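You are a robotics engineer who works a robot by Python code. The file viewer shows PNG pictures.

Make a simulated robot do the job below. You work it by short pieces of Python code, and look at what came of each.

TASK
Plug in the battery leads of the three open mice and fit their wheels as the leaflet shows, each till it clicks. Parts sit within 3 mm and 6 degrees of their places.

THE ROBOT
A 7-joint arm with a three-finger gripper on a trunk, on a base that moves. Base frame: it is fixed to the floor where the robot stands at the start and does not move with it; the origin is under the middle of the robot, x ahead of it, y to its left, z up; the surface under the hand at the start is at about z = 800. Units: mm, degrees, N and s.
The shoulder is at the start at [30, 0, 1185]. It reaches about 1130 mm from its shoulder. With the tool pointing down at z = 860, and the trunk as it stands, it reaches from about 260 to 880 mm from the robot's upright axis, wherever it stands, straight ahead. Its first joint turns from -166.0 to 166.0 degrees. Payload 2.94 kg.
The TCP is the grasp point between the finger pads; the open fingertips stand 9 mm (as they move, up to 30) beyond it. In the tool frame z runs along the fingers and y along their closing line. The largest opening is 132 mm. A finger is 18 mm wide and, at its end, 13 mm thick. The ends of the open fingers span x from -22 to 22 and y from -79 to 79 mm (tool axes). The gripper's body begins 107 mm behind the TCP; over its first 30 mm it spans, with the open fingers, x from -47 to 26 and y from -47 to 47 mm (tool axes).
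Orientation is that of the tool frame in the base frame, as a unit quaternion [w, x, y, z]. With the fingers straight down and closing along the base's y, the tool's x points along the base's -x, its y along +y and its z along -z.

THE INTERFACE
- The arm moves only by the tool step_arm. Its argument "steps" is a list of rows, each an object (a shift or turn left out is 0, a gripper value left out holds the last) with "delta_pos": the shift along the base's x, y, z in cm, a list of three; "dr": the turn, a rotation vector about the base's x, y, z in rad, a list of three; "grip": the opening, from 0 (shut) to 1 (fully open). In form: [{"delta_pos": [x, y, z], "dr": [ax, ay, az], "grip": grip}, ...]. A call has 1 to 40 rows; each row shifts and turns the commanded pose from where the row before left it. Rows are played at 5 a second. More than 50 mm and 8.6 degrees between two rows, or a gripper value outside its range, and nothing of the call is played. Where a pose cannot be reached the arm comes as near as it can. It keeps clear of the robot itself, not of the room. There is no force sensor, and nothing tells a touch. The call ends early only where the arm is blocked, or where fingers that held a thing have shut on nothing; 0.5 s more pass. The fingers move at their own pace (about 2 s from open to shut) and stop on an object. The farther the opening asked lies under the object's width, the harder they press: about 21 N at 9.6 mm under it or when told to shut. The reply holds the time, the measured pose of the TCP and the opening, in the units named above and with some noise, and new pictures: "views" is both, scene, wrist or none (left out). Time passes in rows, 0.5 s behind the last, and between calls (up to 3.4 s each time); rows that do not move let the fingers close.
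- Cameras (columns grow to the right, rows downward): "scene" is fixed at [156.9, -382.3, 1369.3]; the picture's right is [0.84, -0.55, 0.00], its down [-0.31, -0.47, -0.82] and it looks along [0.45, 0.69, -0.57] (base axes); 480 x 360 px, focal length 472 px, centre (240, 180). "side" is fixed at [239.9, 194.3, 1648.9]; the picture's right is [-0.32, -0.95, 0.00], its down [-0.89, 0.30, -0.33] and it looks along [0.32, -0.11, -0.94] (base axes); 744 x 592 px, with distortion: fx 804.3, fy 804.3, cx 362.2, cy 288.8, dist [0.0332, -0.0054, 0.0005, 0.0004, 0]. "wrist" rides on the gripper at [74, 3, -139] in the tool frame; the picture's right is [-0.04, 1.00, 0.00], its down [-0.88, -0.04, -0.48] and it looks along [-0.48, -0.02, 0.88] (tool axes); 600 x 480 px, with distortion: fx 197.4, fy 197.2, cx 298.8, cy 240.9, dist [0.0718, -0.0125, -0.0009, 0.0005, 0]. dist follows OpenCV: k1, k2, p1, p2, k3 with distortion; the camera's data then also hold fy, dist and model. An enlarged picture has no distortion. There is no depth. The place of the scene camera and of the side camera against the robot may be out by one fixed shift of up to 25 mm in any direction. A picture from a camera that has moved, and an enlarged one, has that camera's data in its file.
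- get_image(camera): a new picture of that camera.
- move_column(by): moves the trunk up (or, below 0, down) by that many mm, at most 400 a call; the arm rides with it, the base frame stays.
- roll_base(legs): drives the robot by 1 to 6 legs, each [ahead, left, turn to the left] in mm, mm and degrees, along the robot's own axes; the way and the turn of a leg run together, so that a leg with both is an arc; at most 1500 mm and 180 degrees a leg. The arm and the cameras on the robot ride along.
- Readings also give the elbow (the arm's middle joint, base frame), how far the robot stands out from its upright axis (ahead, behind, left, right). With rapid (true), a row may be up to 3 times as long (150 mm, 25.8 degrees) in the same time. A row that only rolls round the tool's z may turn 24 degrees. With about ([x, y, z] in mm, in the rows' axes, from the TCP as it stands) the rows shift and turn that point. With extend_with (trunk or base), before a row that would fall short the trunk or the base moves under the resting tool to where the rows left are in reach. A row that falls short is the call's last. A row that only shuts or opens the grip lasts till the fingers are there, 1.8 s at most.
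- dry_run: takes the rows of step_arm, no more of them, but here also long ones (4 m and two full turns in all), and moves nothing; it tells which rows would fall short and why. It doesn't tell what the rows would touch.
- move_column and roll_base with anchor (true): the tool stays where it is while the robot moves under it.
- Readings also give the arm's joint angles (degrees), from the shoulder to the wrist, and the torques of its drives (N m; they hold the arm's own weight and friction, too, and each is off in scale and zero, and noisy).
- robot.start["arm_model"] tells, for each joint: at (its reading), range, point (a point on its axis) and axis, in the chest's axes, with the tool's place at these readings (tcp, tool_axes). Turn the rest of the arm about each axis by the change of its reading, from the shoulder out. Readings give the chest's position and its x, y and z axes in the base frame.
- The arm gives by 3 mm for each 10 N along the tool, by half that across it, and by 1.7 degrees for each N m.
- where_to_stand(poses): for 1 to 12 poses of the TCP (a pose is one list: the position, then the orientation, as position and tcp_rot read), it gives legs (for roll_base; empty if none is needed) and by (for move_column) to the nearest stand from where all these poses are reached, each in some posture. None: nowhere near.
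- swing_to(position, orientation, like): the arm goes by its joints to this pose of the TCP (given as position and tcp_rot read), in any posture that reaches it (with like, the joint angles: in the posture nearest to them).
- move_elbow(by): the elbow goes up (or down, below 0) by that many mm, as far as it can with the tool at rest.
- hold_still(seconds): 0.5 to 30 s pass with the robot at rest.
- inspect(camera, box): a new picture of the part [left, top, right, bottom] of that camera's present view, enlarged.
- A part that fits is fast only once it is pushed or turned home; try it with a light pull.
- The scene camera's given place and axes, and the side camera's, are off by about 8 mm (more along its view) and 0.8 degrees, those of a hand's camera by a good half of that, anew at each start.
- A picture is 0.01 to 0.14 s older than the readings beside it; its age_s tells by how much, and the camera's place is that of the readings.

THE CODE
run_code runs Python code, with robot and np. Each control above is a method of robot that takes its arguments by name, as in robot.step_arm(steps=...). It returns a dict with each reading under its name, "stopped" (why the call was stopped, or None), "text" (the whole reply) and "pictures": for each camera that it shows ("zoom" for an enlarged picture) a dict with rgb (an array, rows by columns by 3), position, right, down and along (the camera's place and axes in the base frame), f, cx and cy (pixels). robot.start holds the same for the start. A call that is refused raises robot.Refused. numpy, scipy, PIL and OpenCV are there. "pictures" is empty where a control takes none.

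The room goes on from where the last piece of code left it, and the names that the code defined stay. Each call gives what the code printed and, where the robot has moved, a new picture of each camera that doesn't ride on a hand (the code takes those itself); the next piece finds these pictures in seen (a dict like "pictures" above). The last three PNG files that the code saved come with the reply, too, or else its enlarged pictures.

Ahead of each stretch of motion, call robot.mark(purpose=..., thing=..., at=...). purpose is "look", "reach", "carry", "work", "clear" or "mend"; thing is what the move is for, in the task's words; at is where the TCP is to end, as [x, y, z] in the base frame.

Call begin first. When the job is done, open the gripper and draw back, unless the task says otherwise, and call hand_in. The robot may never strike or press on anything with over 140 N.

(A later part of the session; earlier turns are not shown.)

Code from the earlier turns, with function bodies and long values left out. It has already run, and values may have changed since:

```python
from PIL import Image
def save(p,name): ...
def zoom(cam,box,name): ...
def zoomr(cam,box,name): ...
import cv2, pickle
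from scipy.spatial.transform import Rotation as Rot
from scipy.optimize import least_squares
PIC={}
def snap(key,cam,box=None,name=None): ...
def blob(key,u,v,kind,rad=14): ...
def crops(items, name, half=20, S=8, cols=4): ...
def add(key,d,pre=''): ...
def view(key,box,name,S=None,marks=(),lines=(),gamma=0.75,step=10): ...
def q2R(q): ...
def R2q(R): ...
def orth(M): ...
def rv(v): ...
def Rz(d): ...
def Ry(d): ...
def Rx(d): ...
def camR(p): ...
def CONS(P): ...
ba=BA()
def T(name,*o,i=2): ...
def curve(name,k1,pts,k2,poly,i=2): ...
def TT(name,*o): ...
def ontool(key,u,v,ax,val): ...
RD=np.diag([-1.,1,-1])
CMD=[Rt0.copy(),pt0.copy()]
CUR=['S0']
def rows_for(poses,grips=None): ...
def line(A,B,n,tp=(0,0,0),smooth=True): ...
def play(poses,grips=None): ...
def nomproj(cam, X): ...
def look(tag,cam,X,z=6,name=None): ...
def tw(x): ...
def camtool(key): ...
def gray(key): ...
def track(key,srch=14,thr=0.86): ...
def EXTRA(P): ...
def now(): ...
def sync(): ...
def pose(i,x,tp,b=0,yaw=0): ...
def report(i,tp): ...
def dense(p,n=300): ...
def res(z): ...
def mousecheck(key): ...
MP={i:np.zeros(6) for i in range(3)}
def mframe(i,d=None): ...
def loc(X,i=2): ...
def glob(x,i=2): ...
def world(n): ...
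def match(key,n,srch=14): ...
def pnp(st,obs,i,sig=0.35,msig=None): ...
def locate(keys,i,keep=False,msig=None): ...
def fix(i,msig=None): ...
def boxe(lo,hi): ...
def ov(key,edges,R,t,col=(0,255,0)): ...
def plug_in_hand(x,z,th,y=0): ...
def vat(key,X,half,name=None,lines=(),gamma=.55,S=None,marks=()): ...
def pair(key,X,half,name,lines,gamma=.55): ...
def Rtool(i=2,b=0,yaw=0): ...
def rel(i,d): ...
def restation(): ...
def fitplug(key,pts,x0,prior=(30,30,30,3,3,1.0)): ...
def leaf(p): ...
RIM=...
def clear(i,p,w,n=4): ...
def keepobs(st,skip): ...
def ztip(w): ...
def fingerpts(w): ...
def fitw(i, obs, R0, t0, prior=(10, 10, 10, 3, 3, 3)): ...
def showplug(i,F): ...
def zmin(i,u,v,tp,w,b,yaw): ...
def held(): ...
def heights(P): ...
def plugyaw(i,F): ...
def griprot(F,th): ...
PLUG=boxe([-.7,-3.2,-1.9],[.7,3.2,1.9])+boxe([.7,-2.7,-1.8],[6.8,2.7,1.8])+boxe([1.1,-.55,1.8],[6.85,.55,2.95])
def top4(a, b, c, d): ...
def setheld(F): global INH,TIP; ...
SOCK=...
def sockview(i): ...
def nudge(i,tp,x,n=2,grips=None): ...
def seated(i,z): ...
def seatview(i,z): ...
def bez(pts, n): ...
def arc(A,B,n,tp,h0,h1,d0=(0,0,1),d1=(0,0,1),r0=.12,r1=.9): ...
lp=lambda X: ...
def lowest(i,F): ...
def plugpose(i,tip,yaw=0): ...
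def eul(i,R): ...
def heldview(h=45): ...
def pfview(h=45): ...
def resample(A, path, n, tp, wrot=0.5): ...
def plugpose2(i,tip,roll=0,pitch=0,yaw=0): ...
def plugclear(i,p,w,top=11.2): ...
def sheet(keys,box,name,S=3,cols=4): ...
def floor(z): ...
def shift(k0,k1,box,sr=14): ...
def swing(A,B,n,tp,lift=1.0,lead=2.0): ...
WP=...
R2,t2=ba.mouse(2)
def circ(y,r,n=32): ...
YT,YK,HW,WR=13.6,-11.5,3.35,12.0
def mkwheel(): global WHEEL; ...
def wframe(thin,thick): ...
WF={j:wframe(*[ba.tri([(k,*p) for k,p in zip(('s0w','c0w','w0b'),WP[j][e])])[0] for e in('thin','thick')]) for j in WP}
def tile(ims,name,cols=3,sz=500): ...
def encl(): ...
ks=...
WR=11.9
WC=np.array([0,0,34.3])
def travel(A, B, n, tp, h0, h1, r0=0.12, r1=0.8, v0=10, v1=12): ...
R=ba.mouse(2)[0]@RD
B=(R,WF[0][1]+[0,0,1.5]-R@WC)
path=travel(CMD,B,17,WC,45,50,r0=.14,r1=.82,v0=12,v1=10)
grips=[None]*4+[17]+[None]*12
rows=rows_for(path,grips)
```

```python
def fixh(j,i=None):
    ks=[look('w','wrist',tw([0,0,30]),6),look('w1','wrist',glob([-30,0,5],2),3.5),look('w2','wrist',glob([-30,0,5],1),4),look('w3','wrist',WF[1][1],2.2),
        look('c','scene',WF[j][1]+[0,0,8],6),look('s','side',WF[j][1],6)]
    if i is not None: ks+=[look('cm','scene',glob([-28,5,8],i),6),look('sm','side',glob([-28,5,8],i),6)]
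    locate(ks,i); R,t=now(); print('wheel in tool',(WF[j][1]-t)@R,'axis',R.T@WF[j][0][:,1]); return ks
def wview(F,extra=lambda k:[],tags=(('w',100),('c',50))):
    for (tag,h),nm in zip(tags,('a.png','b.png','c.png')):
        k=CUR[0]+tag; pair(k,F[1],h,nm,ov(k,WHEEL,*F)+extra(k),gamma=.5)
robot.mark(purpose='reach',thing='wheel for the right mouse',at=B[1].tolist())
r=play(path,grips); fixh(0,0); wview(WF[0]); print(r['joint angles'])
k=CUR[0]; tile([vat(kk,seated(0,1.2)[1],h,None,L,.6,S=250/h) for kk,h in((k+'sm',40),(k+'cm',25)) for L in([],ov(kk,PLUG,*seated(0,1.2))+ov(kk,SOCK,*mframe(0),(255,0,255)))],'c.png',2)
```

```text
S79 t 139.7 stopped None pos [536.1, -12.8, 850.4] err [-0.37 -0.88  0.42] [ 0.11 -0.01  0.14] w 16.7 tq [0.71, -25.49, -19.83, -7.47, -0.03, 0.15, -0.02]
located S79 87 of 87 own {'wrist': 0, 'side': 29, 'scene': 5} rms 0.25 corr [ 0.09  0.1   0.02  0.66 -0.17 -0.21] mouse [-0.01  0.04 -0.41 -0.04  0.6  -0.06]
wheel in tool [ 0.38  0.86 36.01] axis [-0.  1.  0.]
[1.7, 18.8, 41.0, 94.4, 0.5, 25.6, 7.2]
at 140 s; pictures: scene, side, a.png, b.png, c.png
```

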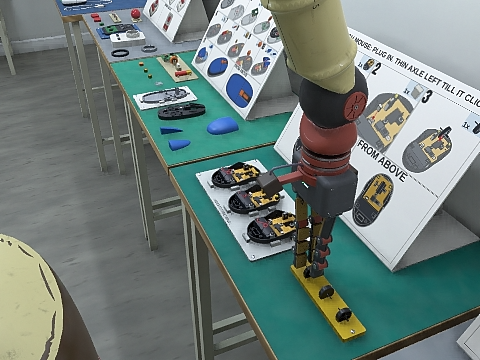

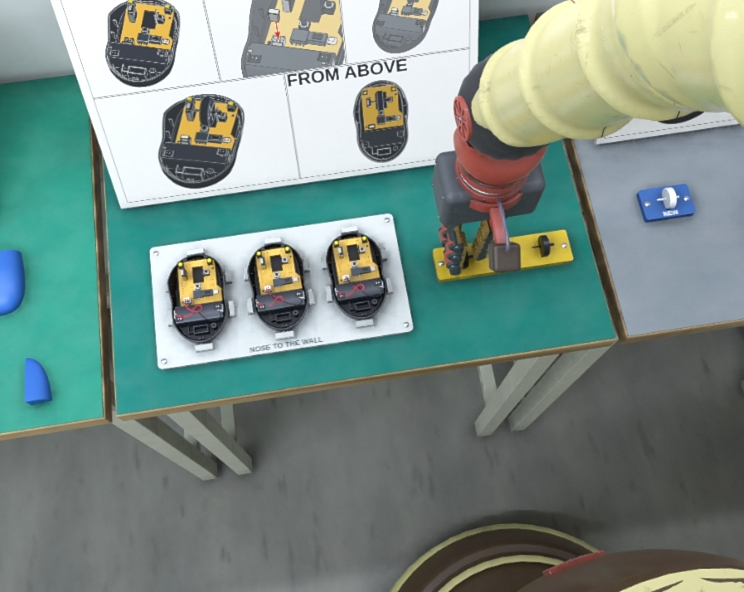

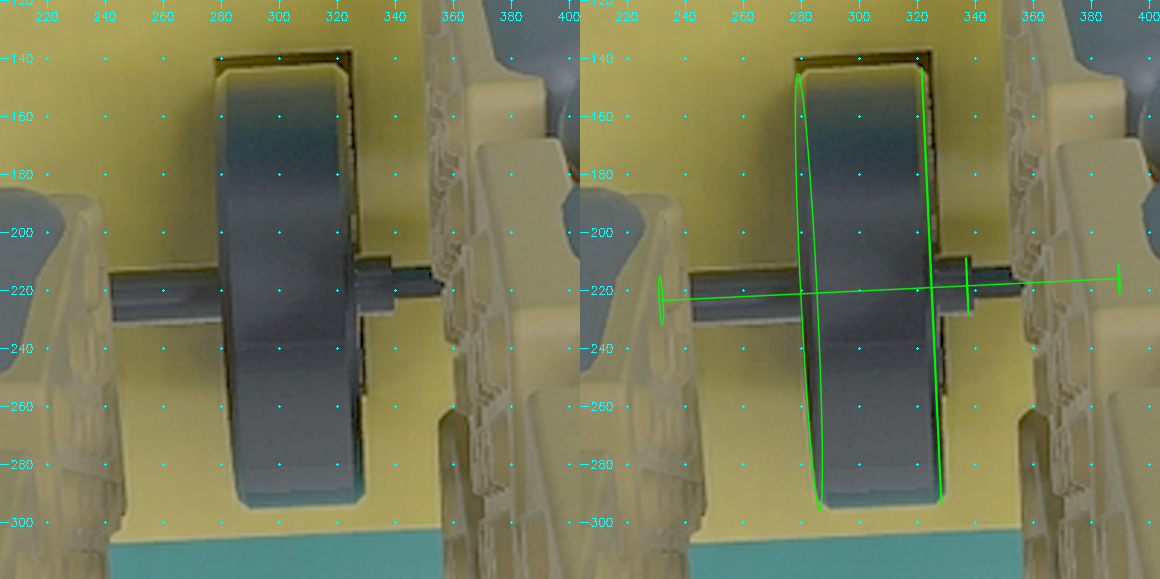

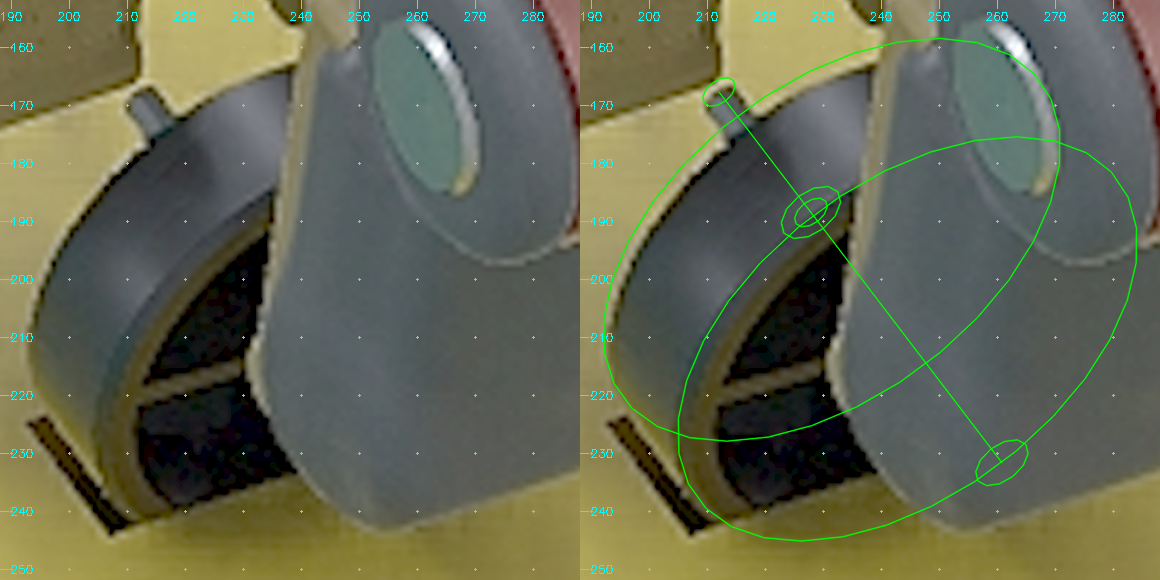

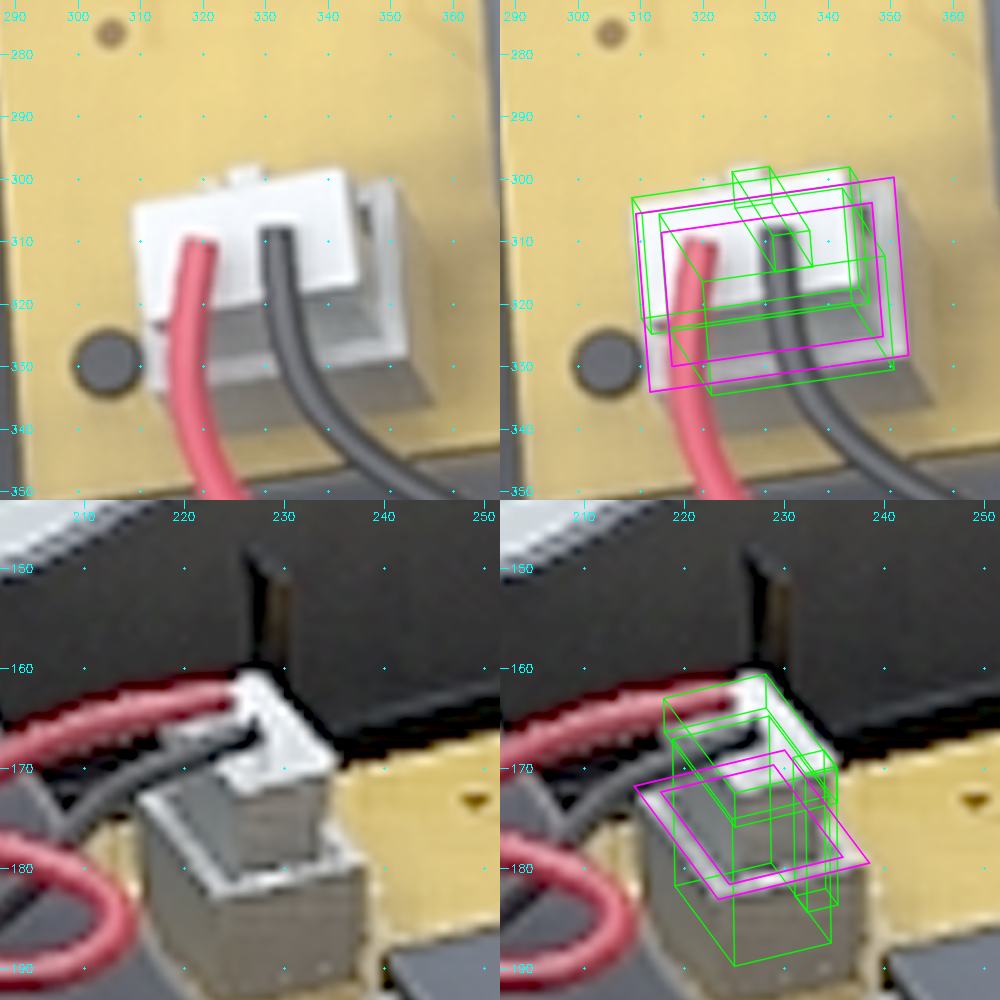

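```python
WC=np.array([0,.15,34.3])
sync(); R=now()[0]; B=(R,WF[0][1]-R@WC)
robot.mark(purpose='reach',thing='wheel for the right mouse',at=B[1].tolist())
r=play(line(CMD,B,2)+[B,B],[None,None,0,None]); fixh(0); wview(WF[0],tags=(('w',100),('c',50),('s',90)))
```

```text
S80 t 140.9 stopped None pos [537.0, -12.8, 849.1] err [ 0.5  -0.6   0.62] [-0.08  0.01 -0.02] w 7.3 tq [0.67, -25.11, -19.95, -7.44, 0.01, 0.05, -0.03]
located S80 50 of 50 own {'wrist': 0, 'side': 0, 'scene': 0} rms 0.3 corr [ 0.03  0.06  0.01 -0.9   0.55 -1.05] mouse 
wheel in tool [-0.42  0.3  33.87] axis [-0.  1.  0.]
at 141 s; pictures: scene, side, a.png, b.png, c.png
```

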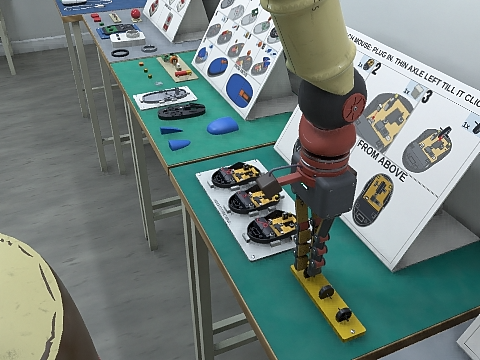

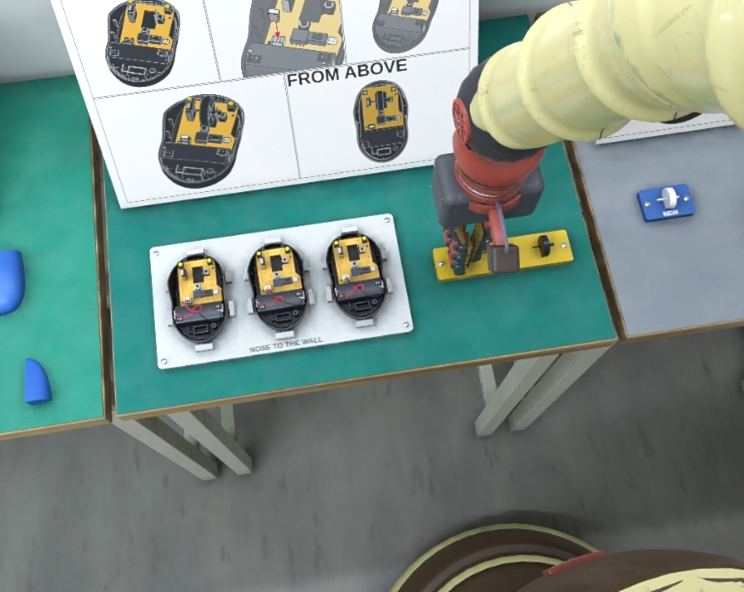

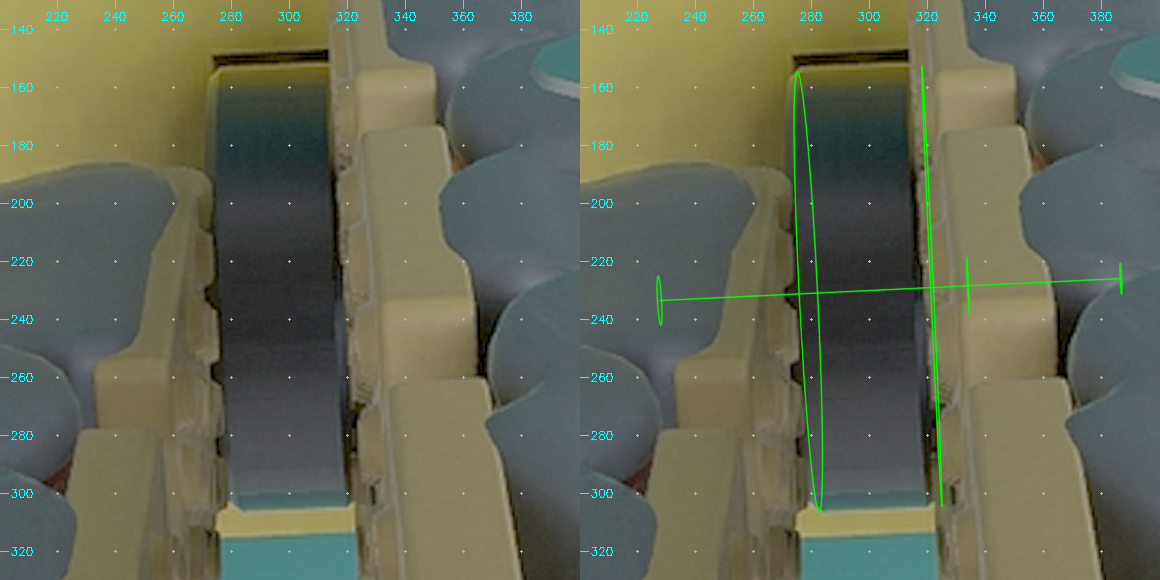

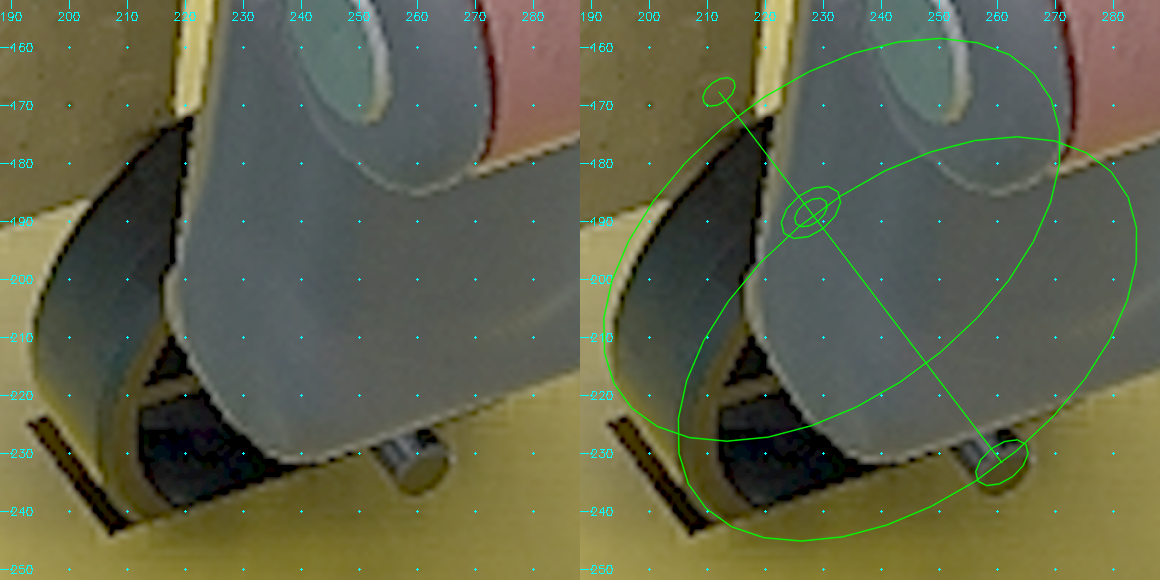

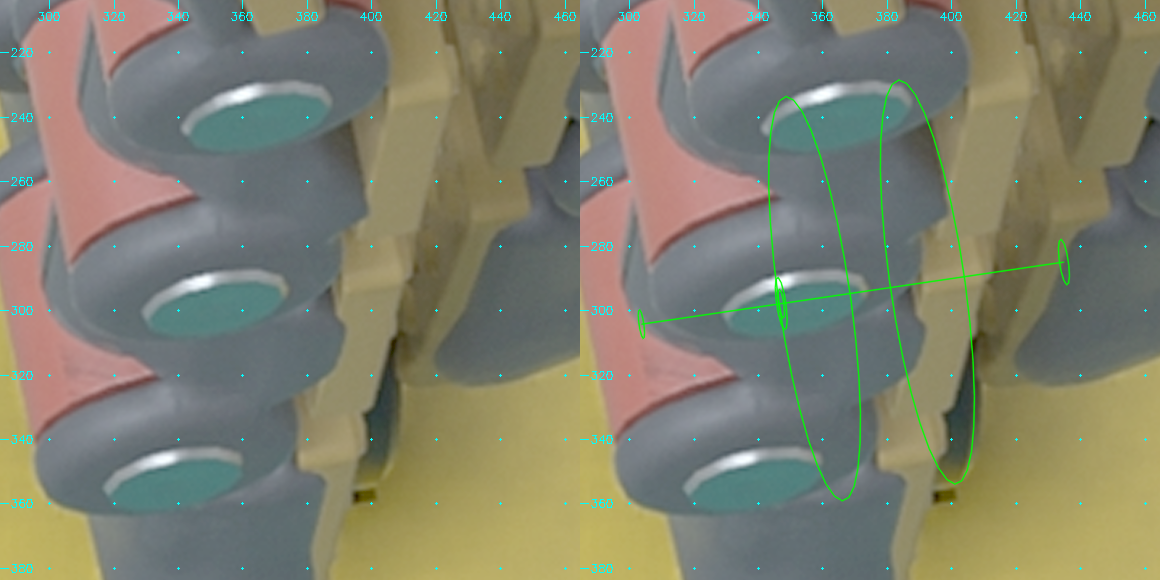

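```python
a=view('S79w',[262,132,348,304],None,S=6,gamma=.45); b=view('S80w',[256,142,342,314],None,S=6,gamma=.45)
Image.fromarray(np.hstack([a,b])).save('a.png')
def prof(k,row,x0,x1,h=3): return np.asarray(PIC[k]['rgb']).astype(float)[row-h:row+h+1,x0:x1].mean((0,2)).round().astype(int)
np.set_printoptions(linewidth=220)
for row in (155,190,240,280): print(row,prof('S79w',row,274,292),prof('S79w',row,316,334))
for row in (165,200,225,250,290): print(row,prof('S80w',row,268,286),prof('S80w',row,310,328))
```

```text
155 [33 32 29 30 36 35 34 31 21 22 22 23 22 22 22 22 22 22] [19 19 19 18 27 26 28 32 18  4 27 33 30 30 33 35 36 36]
190 [28 27 27 30 24 20 21 20 23 26 25 25 25 25 25 25 25 25] [23 23 23 22 22 22 19 16 16 16 14 19 51 44 45 44 45 45]
240 [35 34 33 33 33 35 34  7  9 10 12 18 18 18 18 17 18 17] [17 17 18 17 17 17 17 20 22 20 18 28 10 11 49 48 45 47]
280 [75 75 75 76 76 76 75 75 75 79 31 26 32 31 33 33 34 34] [35 35 36 36 35 36 36 35 38 29 12 19  7 40 91 74 72 76]
165 [29 28 26 28 32 29 31 19 15 17 16 16 15 15 16 16 16 16] [15 15 11 16 24 47 51 51 53 53 54 56 55 52 59 68 72 73]
200 [28 22 23 22 22 19  6 14 16 16 16 17 17 17 16 17 17 17] [15 14 14 15  9  1  4 30 52 47 45 47 47 48 50 54 61 51]
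225 [27 27 26 24 25 23  8  3  9  8  8  8  9  8  8  8  8  7] [ 7  8  7  8  7  4  3  8  3 44 42 50 52 48 48 48 48 47]
250 [36 37 38 42 41 42 48 47  5  5 10  9 10 10 10 10 10 10] [11 11 11 12 12 12 15 23 20 14 25 56 50 55 58 54 53 52]
290 [41 39 34 35 35 30 29 19 23 22 22 27 29 27 28 28 28 29] [29 29 30 29 30 29 29 30 31  7  3  9 23 18 29 44 44 47]
at 141 s; pictures: a.png
```

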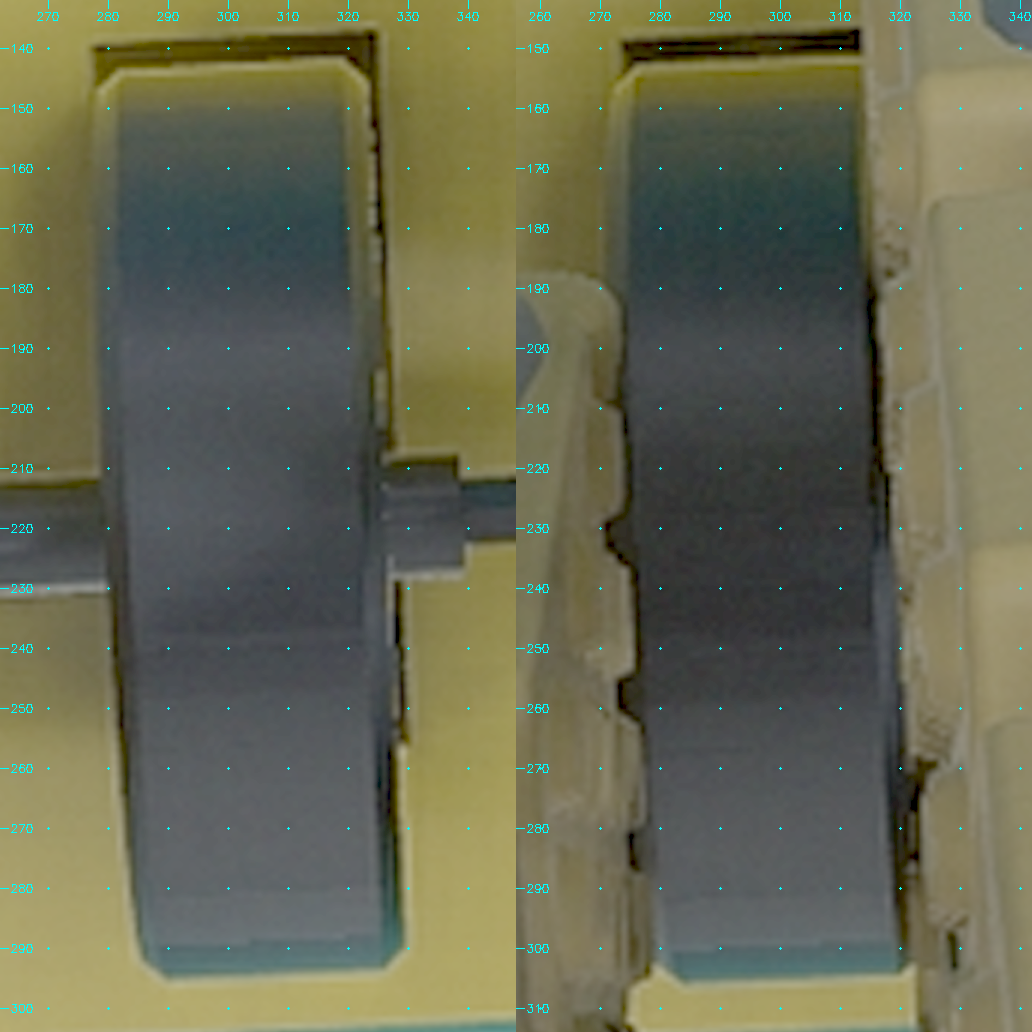

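```python
HW,CH,WR=3.6,.6,11.95
def mkwheel():
    global WHEEL
    WHEEL=circ(HW-CH,WR)+circ(-HW+CH,WR)+circ(HW,WR-CH)+circ(-HW,WR-CH)+circ(YT,.8,12)+circ(5.4,1.55,12)+circ(YK,1.4,12)+[(np.array([0,YK,0.]),np.array([0,YT,0.]))]
mkwheel()
WH=[np.array(RD,float).copy(),np.array([-.42,-.12,33.87])]   # wheel frame in the tool
def wheld():
    R,t=now(); return R@WH[0],t+R@WH[1]
def wpose(i,c,roll=0):
    R=ba.mouse(i)[0]@Rz(MP[i][2])@Rx(roll)@WH[0].T; return R,glob(c,i)-R@WH[1]
def wreport(i):
    R,t=wheld(); print('centre',loc(t,i),'thin',loc(t+YT*R[:,1],i),'thick',loc(t+YK*R[:,1],i),clear(i,now(),7.3,2))
k=CUR[0]; ks=[k+t for t in('w','w1','w2','w3','c','s')]+[look('cm','scene',glob([-28,5,8],2),6),look('sm','side',glob([-28,5,8],2),6)]; locate(ks,2)
sync(); B=wpose(2,[0,-.3,17.5])
path=travel(CMD,B,12,WH[1],40,24,v0=12,v1=9); rows=rows_for(path)
for p,rw in zip(path,rows): print(loc(p[1]+p[0]@WH[1],2),eul(2,p[0]),round(10*np.linalg.norm(rw['delta_pos']),1))
print(RIM)
```

```text
located S80 97 of 97 own {'wrist': 27, 'side': 29, 'scene': 10} rms 0.26 corr [ 0.04  0.06  0.01 -0.87  0.55 -1.07] mouse [ 0.01 -0.    1.19 -0.84  0.44  0.01]
[ -29.2  -120.77    5.28] [0.16 0.19 0.13] 1.6
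[ -29.2  -120.76   11.66] [0.2  0.18 0.13] 6.4
[ -29.12 -120.44   23.76] [0.31 0.16 0.11] 12.1
[ -26.56 -109.87   36.2 ] [0.44 0.14 0.1 ] 16.5
[-21.54 -89.15  40.13] [0.59 0.11 0.08] 21.7
[-15.89 -65.86  41.19] [0.75 0.08 0.06] 24.0
[-10.24 -42.54  40.89] [0.9  0.05 0.04] 24.0
[ -5.13 -21.47  39.44] [1.04 0.03 0.02] 21.7
[-1.11 -4.86 35.7 ] [1.15 0.01 0.01] 17.5
[ 0.   -0.3  25.53] [1.19 0.   0.  ] 11.2
[ 0.   -0.3  19.15] [1.19 0.   0.  ] 6.4
[ 0.  -0.3 17.5] [1.19 0.   0.  ] 1.6
[[-80.    0.    2.5]
 [-78.   12.    2.5]
 [-72.   21.    2.6]
 [-62.4  27.9   2.8]
 [-50.   30.6   4.2]
 [-39.2  31.    5.5]
 [-31.3  30.2   5.8]
 [-24.3  30.8   7.8]
 [-16.8  32.1   9.9]
 [ -9.4  31.9  11.7]
 [ -2.4  30.2   9.7]
 [  5.   27.6   6.7]
 [ 10.1  25.1   4.4]
 [ 17.   18.    3.5]
 [ 21.    8.    3. ]]
at 141 s; pictures: 730_zoom.png, 731_zoom.png
```

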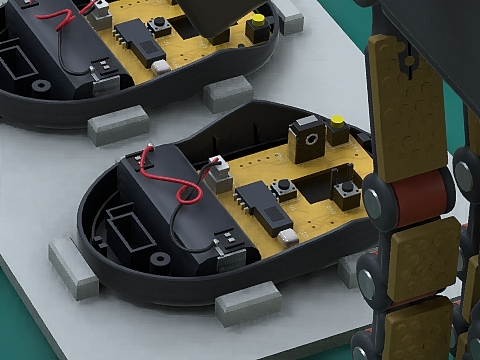

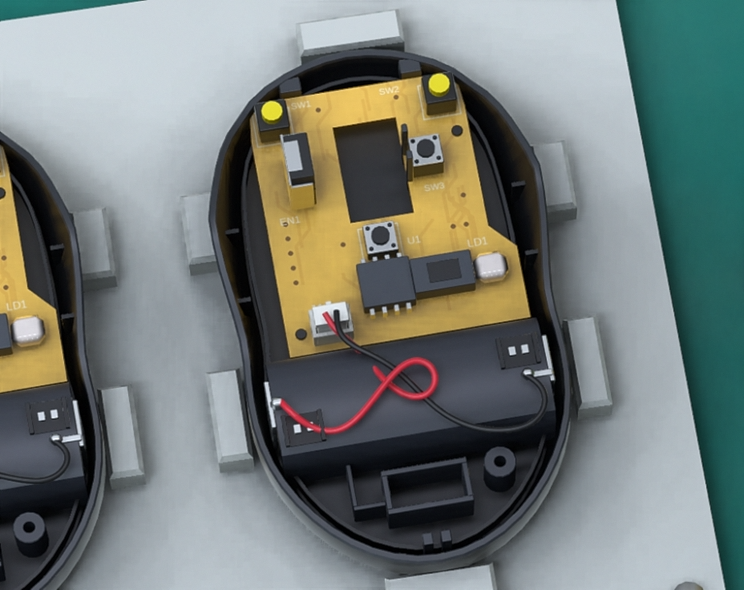

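```python
k=CUR[0]+'sm'
E=lambda *p:[(np.array(p[j],float),np.array(p[j+1],float)) for j in range(len(p)-1)]
GEO=E((-9.8,-6,0),(9.8,-6,0),(9.8,6,0),(-9.8,6,0),(-9.8,-6,0))+E((-3.5,-6,0),(-3.5,-6,11.4),(-2,-6,11.4))+E((2,-6,0),(2,-6,11.4),(3.5,-6,11.4))+E((-4.7,11.6,0),(-4.7,11.6,13.1),(4.7,11.6,13.1))
pair(k,glob([0,3,6],2),70,'c.png',ov(k,GEO,*mframe(2)),gamma=.6)
robot.mark(purpose='carry',thing='wheel for the right mouse',at=wpose(2,[0,-2.3,8.45])[1].tolist())
r=play(path)
def fixw(i):
    j=1 if i!=1 else 2
    ks=[look('w','wrist',tw([0,0,30]),6),look('w1','wrist',glob([-25,0,5],i),3),look('w2','wrist',glob([-30,0,5],j),3.5),look('w3','wrist',glob([-90,0,-5],1),3.5),
        look('c','scene',glob([-20,3,8],i),6),look('s','side',glob([-28,5,8],i),6)]
    if i==1: ks.append(look('w4','wrist',glob([-30,0,5],0),3.5))
    locate(ks,i); wreport(i); return ks
fixw(2); wview(wheld(),lambda k:ov(k,GEO,*mframe(2),(255,0,255)))
```

```text
S81 t 143.6 stopped None pos [583.5, 103.1, 862.8] err [1.08 0.32 0.89] [-0.11  0.12 -0.02] w 6.7 tq [1.27, -29.35, -20.36, -7.93, 0.18, -0.06, -0.08]
located S81 108 of 109 own {'wrist': 24, 'side': 13, 'scene': 8} rms 0.23 corr [-0.02  0.02  0.01 -0.71  0.68 -0.22] mouse [ 0.03  0.02  1.19 -0.84  0.45  0.  ]
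centre [ 0.14  0.66 18.18] thin [ 0.14 14.26 18.14] thick [  0.14 -10.84  18.22] [(10.3, 'enc'), (16.8, 'sw1')]
at 144 s; pictures: scene, side, c.png, a.png, b.png
```

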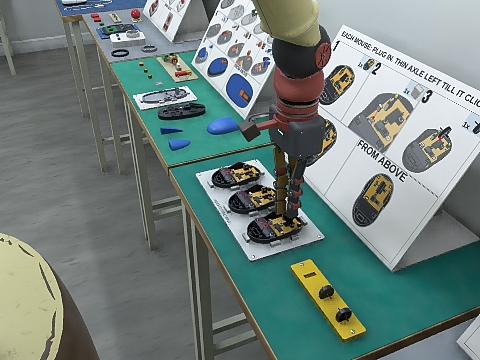

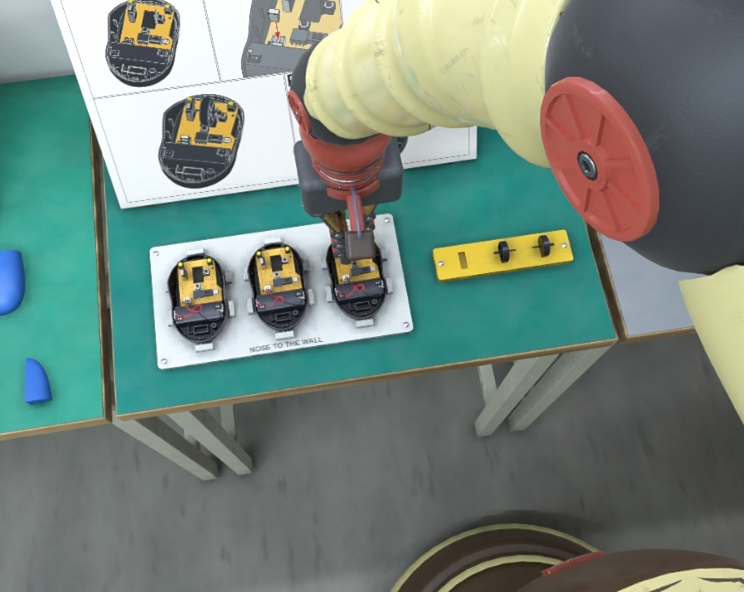

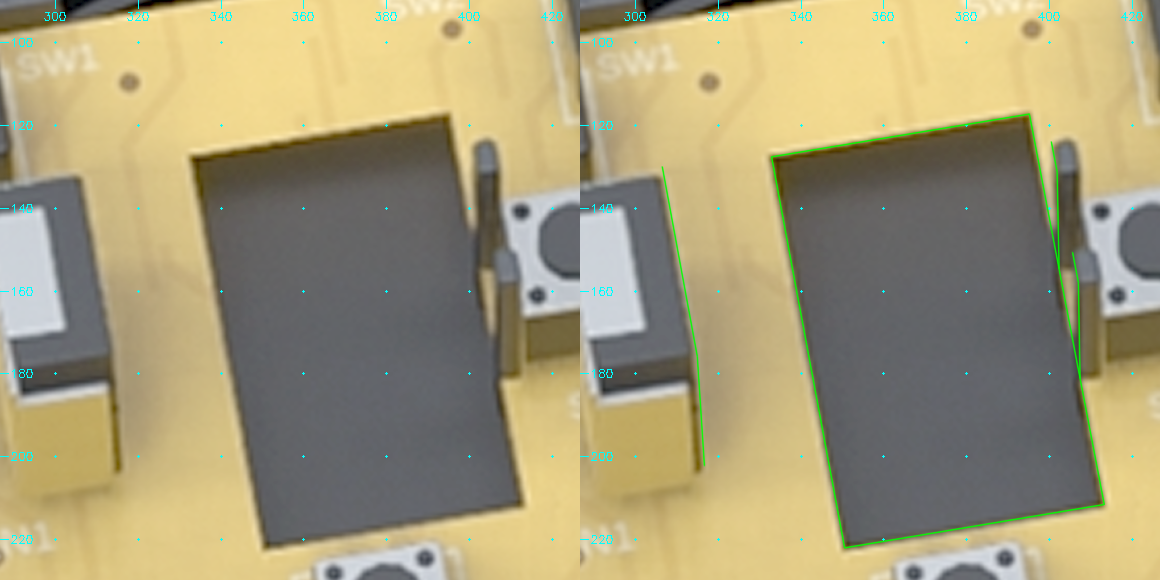

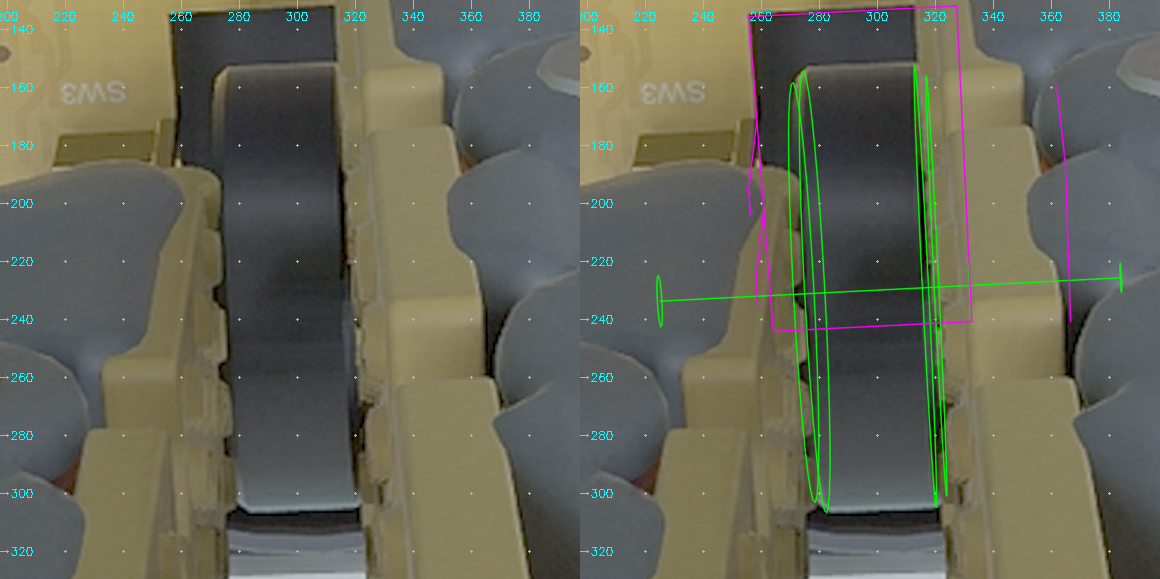

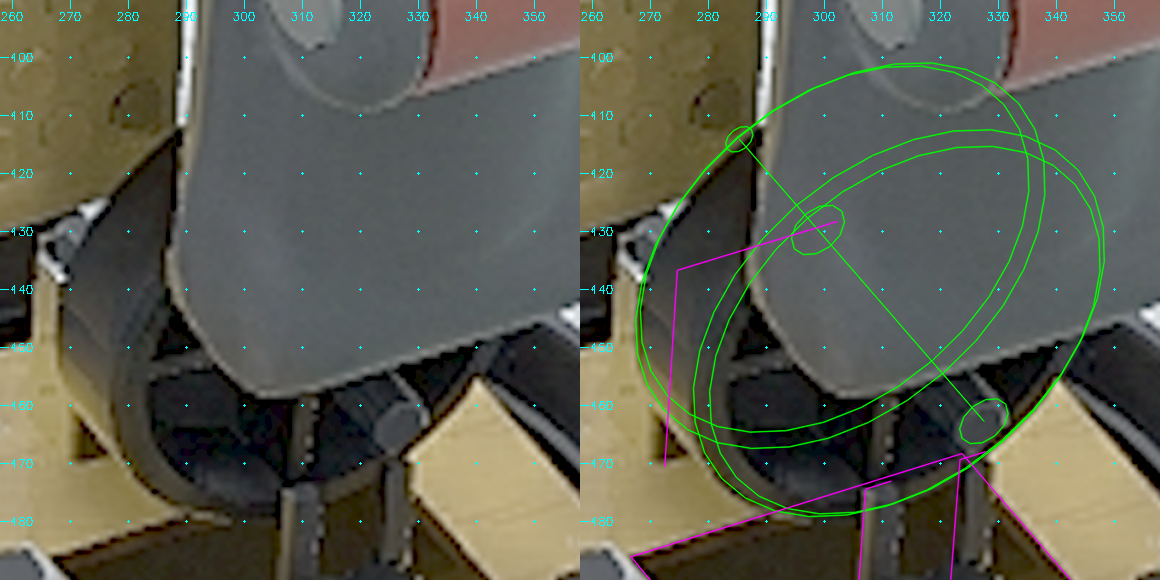

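```python
from scipy.ndimage import map_coordinates, gaussian_filter
from scipy.spatial import ConvexHull
SH=dict(WR=11.9,HW=3.55,CH=.6,YT=13.6,YK=-11.5,RT=.8,RK=1.45)
ANG=np.linspace(0,2*np.pi,120,endpoint=False)
def parts(s):
    c=lambda y,r:np.c_[r*np.cos(ANG),np.full(len(ANG),y),r*np.sin(ANG)]
    return dict(body=np.vstack([c(s['HW']-s['CH'],s['WR']),c(-s['HW']+s['CH'],s['WR']),c(s['HW'],s['WR']-s['CH']),c(-s['HW'],s['WR']-s['CH'])]),
        thin=np.vstack([c(s['YT'],s['RT']),c(0,s['RT'])]),thick=np.vstack([c(s['YK'],s['RK']),c(0,s['RK'])]),kend=c(s['YK'],s['RK']),tend=c(s['YT'],s['RT']),
        tread=np.vstack([c(s['HW']-s['CH'],s['WR']),c(-s['HW']+s['CH'],s['WR'])]))
def edgeobs(k,F,part,mask=None,sr=2.0,s=None,step=1.0,thr=.012):
    s=s or SH; Q=parts(s)[part]; P=ba.proj(k,Q@F[0].T+F[1]); h=ConvexHull(P).vertices; h2=np.roll(h,-1)
    L=np.linalg.norm(P[h2]-P[h],axis=1); C=np.r_[0,np.cumsum(L)]
    im=(np.asarray(PIC[k]['rgb']).astype(float)/255)**.7; im=np.stack([gaussian_filter(im[...,c],.6) for c in range(3)],-1)
    PB=ba.proj(k,parts(s)['body']@F[0].T+F[1]); HB=PB[ConvexHull(PB).vertices].astype(np.float32)
    out=[]
    for d in np.arange(0,C[-1],step):
        j=min(np.searchsorted(C,d,side='right')-1,len(h)-1); f=(d-C[j])/L[j]; p=P[h[j]]*(1-f)+P[h2[j]]*f; t=(P[h2[j]]-P[h[j]])/L[j]; n=np.array([t[1],-t[0]])
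        if mask is not None and not mask(p): continue
        if part in('thin','thick'):
            if abs(Q[h[j],1]*(1-f)+Q[h2[j],1]*f)<6.2: continue
            if mask is None and cv2.pointPolygonTest(HB,(float(p[0]),float(p[1])),True)>-2.5: continue
        u=np.arange(-sr-.25,sr+.26,.125); pr=0
        for a in(-.7,0,.7):
            X=p+a*t+u[:,None]*n; pr=pr+np.stack([map_coordinates(im[...,c],[X[:,1],X[:,0]],order=1) for c in range(3)],-1)/3
        g=np.linalg.norm(pr[4:]-pr[:-4],axis=1)*2; g=gaussian_filter(g,2); m=g.argmax()
        if 0<m<len(g)-1 and g[m]>thr: out.append((k,part,h[j],h2[j],f,n,p+u[2+m]*n,g[m]))
    return out
def eres(obs,F,s=None):
    PP=parts(s or SH); e=np.zeros(len(obs))
    for kp in set((o[0],o[1]) for o in obs):
        idx=[j for j,o in enumerate(obs) if (o[0],o[1])==kp]; Q=PP[kp[1]]
        X=np.array([Q[obs[j][2]]*(1-obs[j][4])+Q[obs[j][3]]*obs[j][4] for j in idx]); P=ba.proj(kp[0],X@F[0].T+F[1])
        e[idx]=((np.array([obs[j][6] for j in idx])-P)*np.array([obs[j][5] for j in idx])).sum(1)
    return e
dF=lambda F,x:(F[0]@rv(np.radians([x[3],0,x[4]])),F[1]+F[0]@x[:3])
k=CUR[0]; ks=look('sw','side',WF[1][1]/2+WF[2][1]/2,6); kc=look('cw','scene',WF[1][1]/2+WF[2][1]/2,6); kw=look('ww','wrist',WF[1][1]/2+WF[2][1]/2,6)
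keys={0:['s0w','c0w','w0b','S79w'],1:['s0w','c0w','w0b',ks,kc,kw],2:['s0w','c0w','w0b',ks,kc,kw]}
names=list(SH)
for it in range(2):
    O={j:[o for kk in keys[j] for part in (('body','thin','thick') if kk!='S79w' else('body',)) for o in edgeobs(kk,WF[j],part,step=3 if part=='body' else 1,thr=.04)] for j in keys}
    f=lambda x:np.concatenate([eres(O[j],dF(WF[j],x[5*j:5*j+5]),{n:SH[n]+x[15+a] for a,n in enumerate(names)}) for j in keys])
    rr=least_squares(f,np.zeros(22),loss='soft_l1',f_scale=.25)
    for j in keys: WF[j]=dF(WF[j],rr.x[5*j:5*j+5])
    SH={n:SH[n]+rr.x[15+a] for a,n in enumerate(names)}; print({n:round(float(v),2) for n,v in SH.items()},np.median(abs(rr.fun)))
for j in keys:
    print(j,(WF[j][1]-t2)@R2,np.degrees(R2.T@WF[j][0][:,1]),{kk:round(float(np.median(eres([o for o in O[j] if o[0]==kk and o[1]=='body'],WF[j]))),2) for kk in keys[j]})
```

```text
{'WR': 12.0, 'HW': 3.49, 'CH': 0.67, 'YT': 13.56, 'YK': -11.38, 'RT': 0.86, 'RK': 1.41} 0.21439528135733438
{'WR': 12.01, 'HW': 3.51, 'CH': 0.66, 'YT': 13.52, 'YK': -11.42, 'RT': 0.86, 'RK': 1.41} 0.1873873434732909
0 [ -27.41 -119.81    3.11] [-0.   57.3  -0.05] {'s0w': 0.08, 'c0w': -0.18, 'w0b': -0.01, 'S79w': -0.05}
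1 [ -27.42 -165.83    3.1 ] [ -0.14 -57.3    0.04] {'s0w': 0.0, 'c0w': -0.05, 'w0b': -0.19, 'S81sw': 0.03, 'S81cw': 0.03, 'S81ww': 0.08}
2 [ -27.45 -211.91    3.1 ] [ 0.08 57.29 -0.31] {'s0w': 0.02, 'c0w': -0.07, 'w0b': -0.02, 'S81sw': 0.07, 'S81cw': -0.04, 'S81ww': 0.05}
at 144 s; pictures: 740_zoom.png, 741_zoom.png, 742_zoom.png
```

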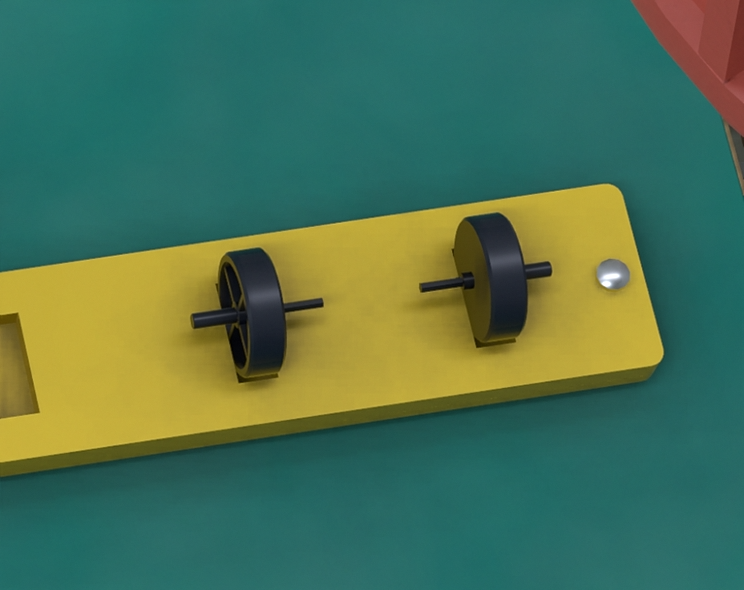

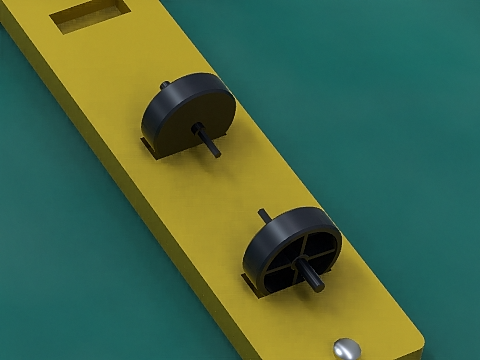

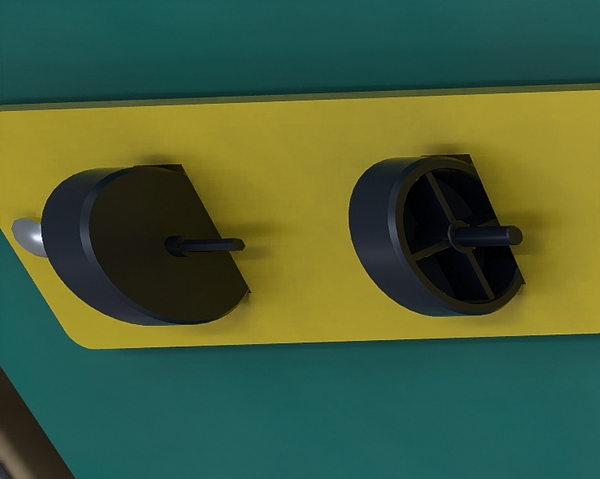

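```python
SH=dict(WR=12.,HW=3.5,CH=.6,YT=13.5,YK=-11.45,RT=.86,RK=1.41); WR,HW,CH,YT,YK=12.,3.5,.6,13.5,-11.45; mkwheel()
def fingerhulls(k,w=7.0):
    R,t=ba.tool(PIC[k]['st']); P=fingerpts(w); out=[]
    for m in (P[:,1]<0,(P[:,1]>0)&(P[:,0]<0),(P[:,1]>0)&(P[:,0]>0)):
        X=P[m]@R.T+t; U=ba.proj(k,X); out.append((U[ConvexHull(U).vertices].astype(np.float32),X.mean(0)))
    return out
def fitheld(sts,prior=(1,1,1,1.5,.7),show=True,sr=2.0):
    for it in range(3):
        O={}
        for st in sts:
            R,t=ba.tool(st); F=(R@WH[0],t+R@WH[1]); kw,kc=st+'w',st+'c'; c=ba.proj(kw,F[1])
            near=[h for h,m in fingerhulls(kc) if (m-F[1])@ba.mouse(1)[0][:,1]<0]
            vis=lambda p:all(cv2.pointPolygonTest(h,(float(p[0]),float(p[1])),True)<-1.0 for h in near)
            O[st]=edgeobs(kw,F,'body',lambda p:(p[1]<184 and p[0]<309)or(p[1]>c[1]+72 and 283<p[0]<317),sr)+edgeobs(kw,F,'tread',lambda p:(c[1]-70<p[1]<184 and p[0]<290)or(235<p[1]<c[1]+65 and p[0]>300),1.5,step=2,thr=.008)\
                 +edgeobs(kc,F,'body',vis,sr*.75,thr=.03)+edgeobs(kc,F,'kend',vis,sr*.75,step=.5)
        f=lambda x:np.concatenate([eres(O[st],(ba.tool(st)[0]@dF(WH,x)[0],ba.tool(st)[1]+ba.tool(st)[0]@dF(WH,x)[1])) for st in sts]+[.3*x/np.array(prior)])
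        rr=least_squares(f,np.zeros(5),loss='soft_l1',f_scale=.25); WH[0],WH[1]=dF(WH,rr.x)
    print('in hand',WH[1],'axis (deg)',np.degrees(WH[0][[0,2],1]),'median res',round(float(np.median(abs(rr.fun))),2),len(rr.fun))
    if show:
        st=sts[-1]; R,t=ba.tool(st); F=(R@WH[0],t+R@WH[1])
        for tag,h,nm in(('w',90,'a.png'),('c',48,'b.png')):
            kk=st+tag; pair(kk,F[1],h,nm,ov(kk,WHEEL,*F)+[(o[6]-.3*o[5],o[6]+.3*o[5],(255,0,0)) for o in O[st] if o[0]==kk],gamma=.5)
WH[1]=np.array([-.65,-.12,34.4]); W0=[WH[0].copy(),WH[1].copy()]
fitheld(['S80'],show=False); WH[:]=[W0[0].copy(),W0[1].copy()]; fitheld(['S81']); wreport(2)
```

```text
in hand [-0.38 -0.17 34.15] axis (deg) [-0.77  0.29] median res 0.24 307
in hand [-0.4  -0.18 34.05] axis (deg) [-0.84 -0.05] median res 0.29 314
centre [ 0.11  0.6  18.  ] thin [ 0.31 14.1  17.97] thick [ -0.06 -10.85  18.02] [(10.3, 'enc'), (16.8, 'sw1')]
at 144 s; pictures: a.png, b.png
```

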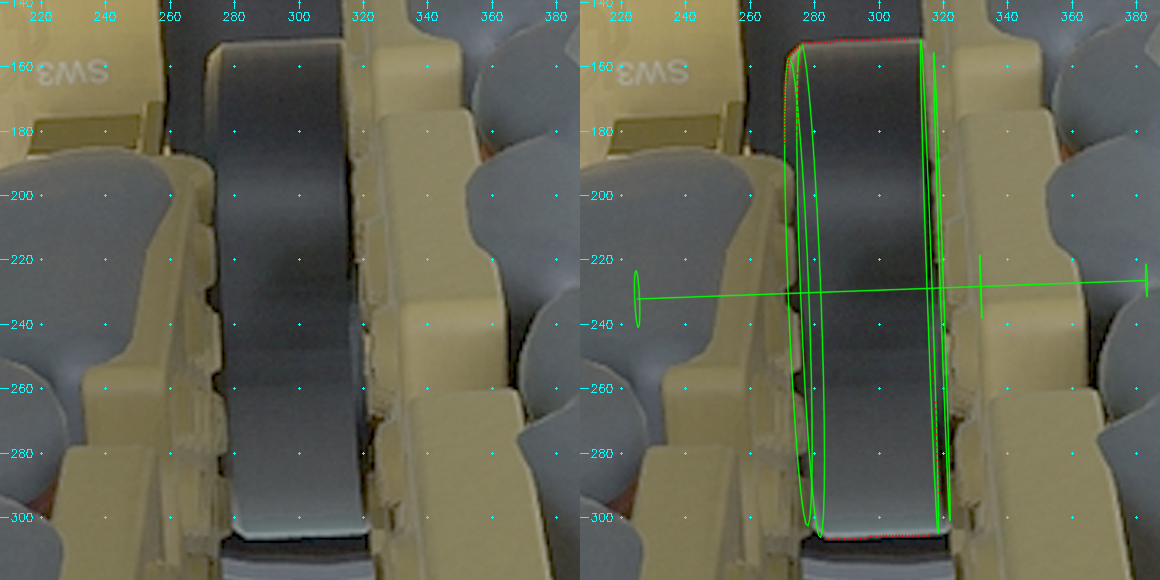

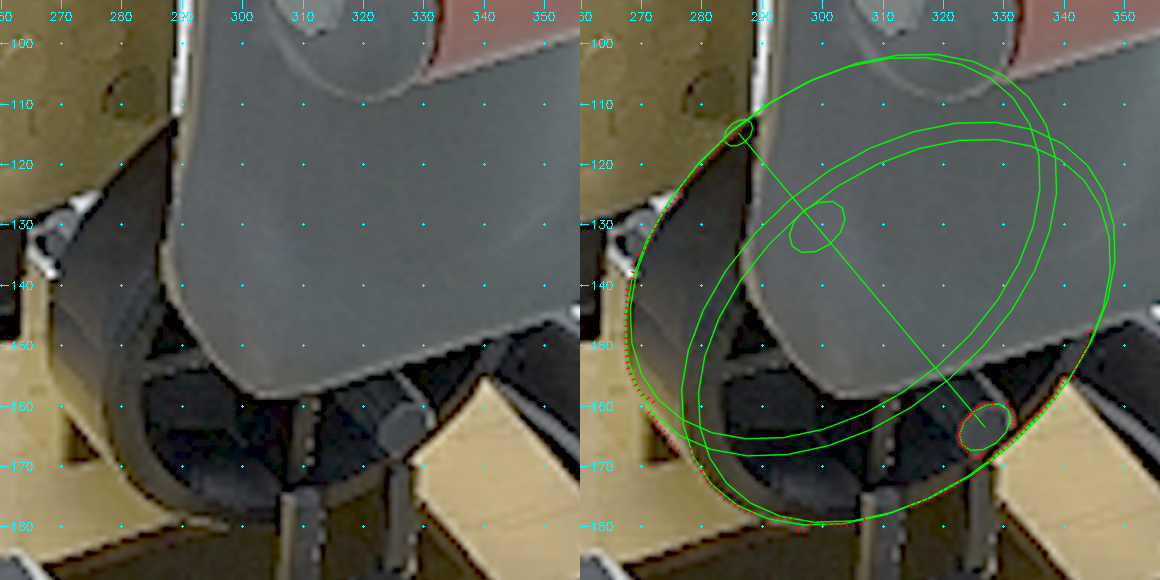

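```python
fitheld(['S80','S81'],show=False)
def wgo(i,cs,n=1):
    sync(); path=[]; A=(CMD[0].copy(),CMD[1].copy())
    for c in cs:
        B=wpose(i,c); path+=line(A,B,n,WH[1]); A=B
    r=play(path); fixw(i); return loc(wheld()[1],i)
c=wgo(2,[[0,-2.25,15.2]],2)
wview(wheld(),lambda k:ov(k,GEO,*mframe(2),(255,0,255)))
```

```text
in hand [-0.38 -0.18 34.09] axis (deg) [-0.8   0.24] median res 0.26 628
S82 t 144.4 stopped None pos [583.0, 100.9, 860.2] err [0.83 0.15 0.38] [ 0.1   0.02 -0.12] w 6.7 tq [1.2, -27.96, -21.53, -8.9, -0.04, 0.24, -0.16]
located S82 106 of 106 own {'wrist': 22, 'side': 12, 'scene': 8} rms 0.26 corr [ 0.09 -0.16 -0.01 -1.14  0.27 -0.83] mouse [ 0.05  0.06  1.18 -0.85  0.45  0.  ]
centre [-0.29 -1.76 14.78] thin [-0.26 11.74 14.81] thick [ -0.31 -13.21  14.74] [(8.6, 'enc'), (8.9, 'forkB')]
at 144 s; pictures: scene, side, a.png, b.png
```

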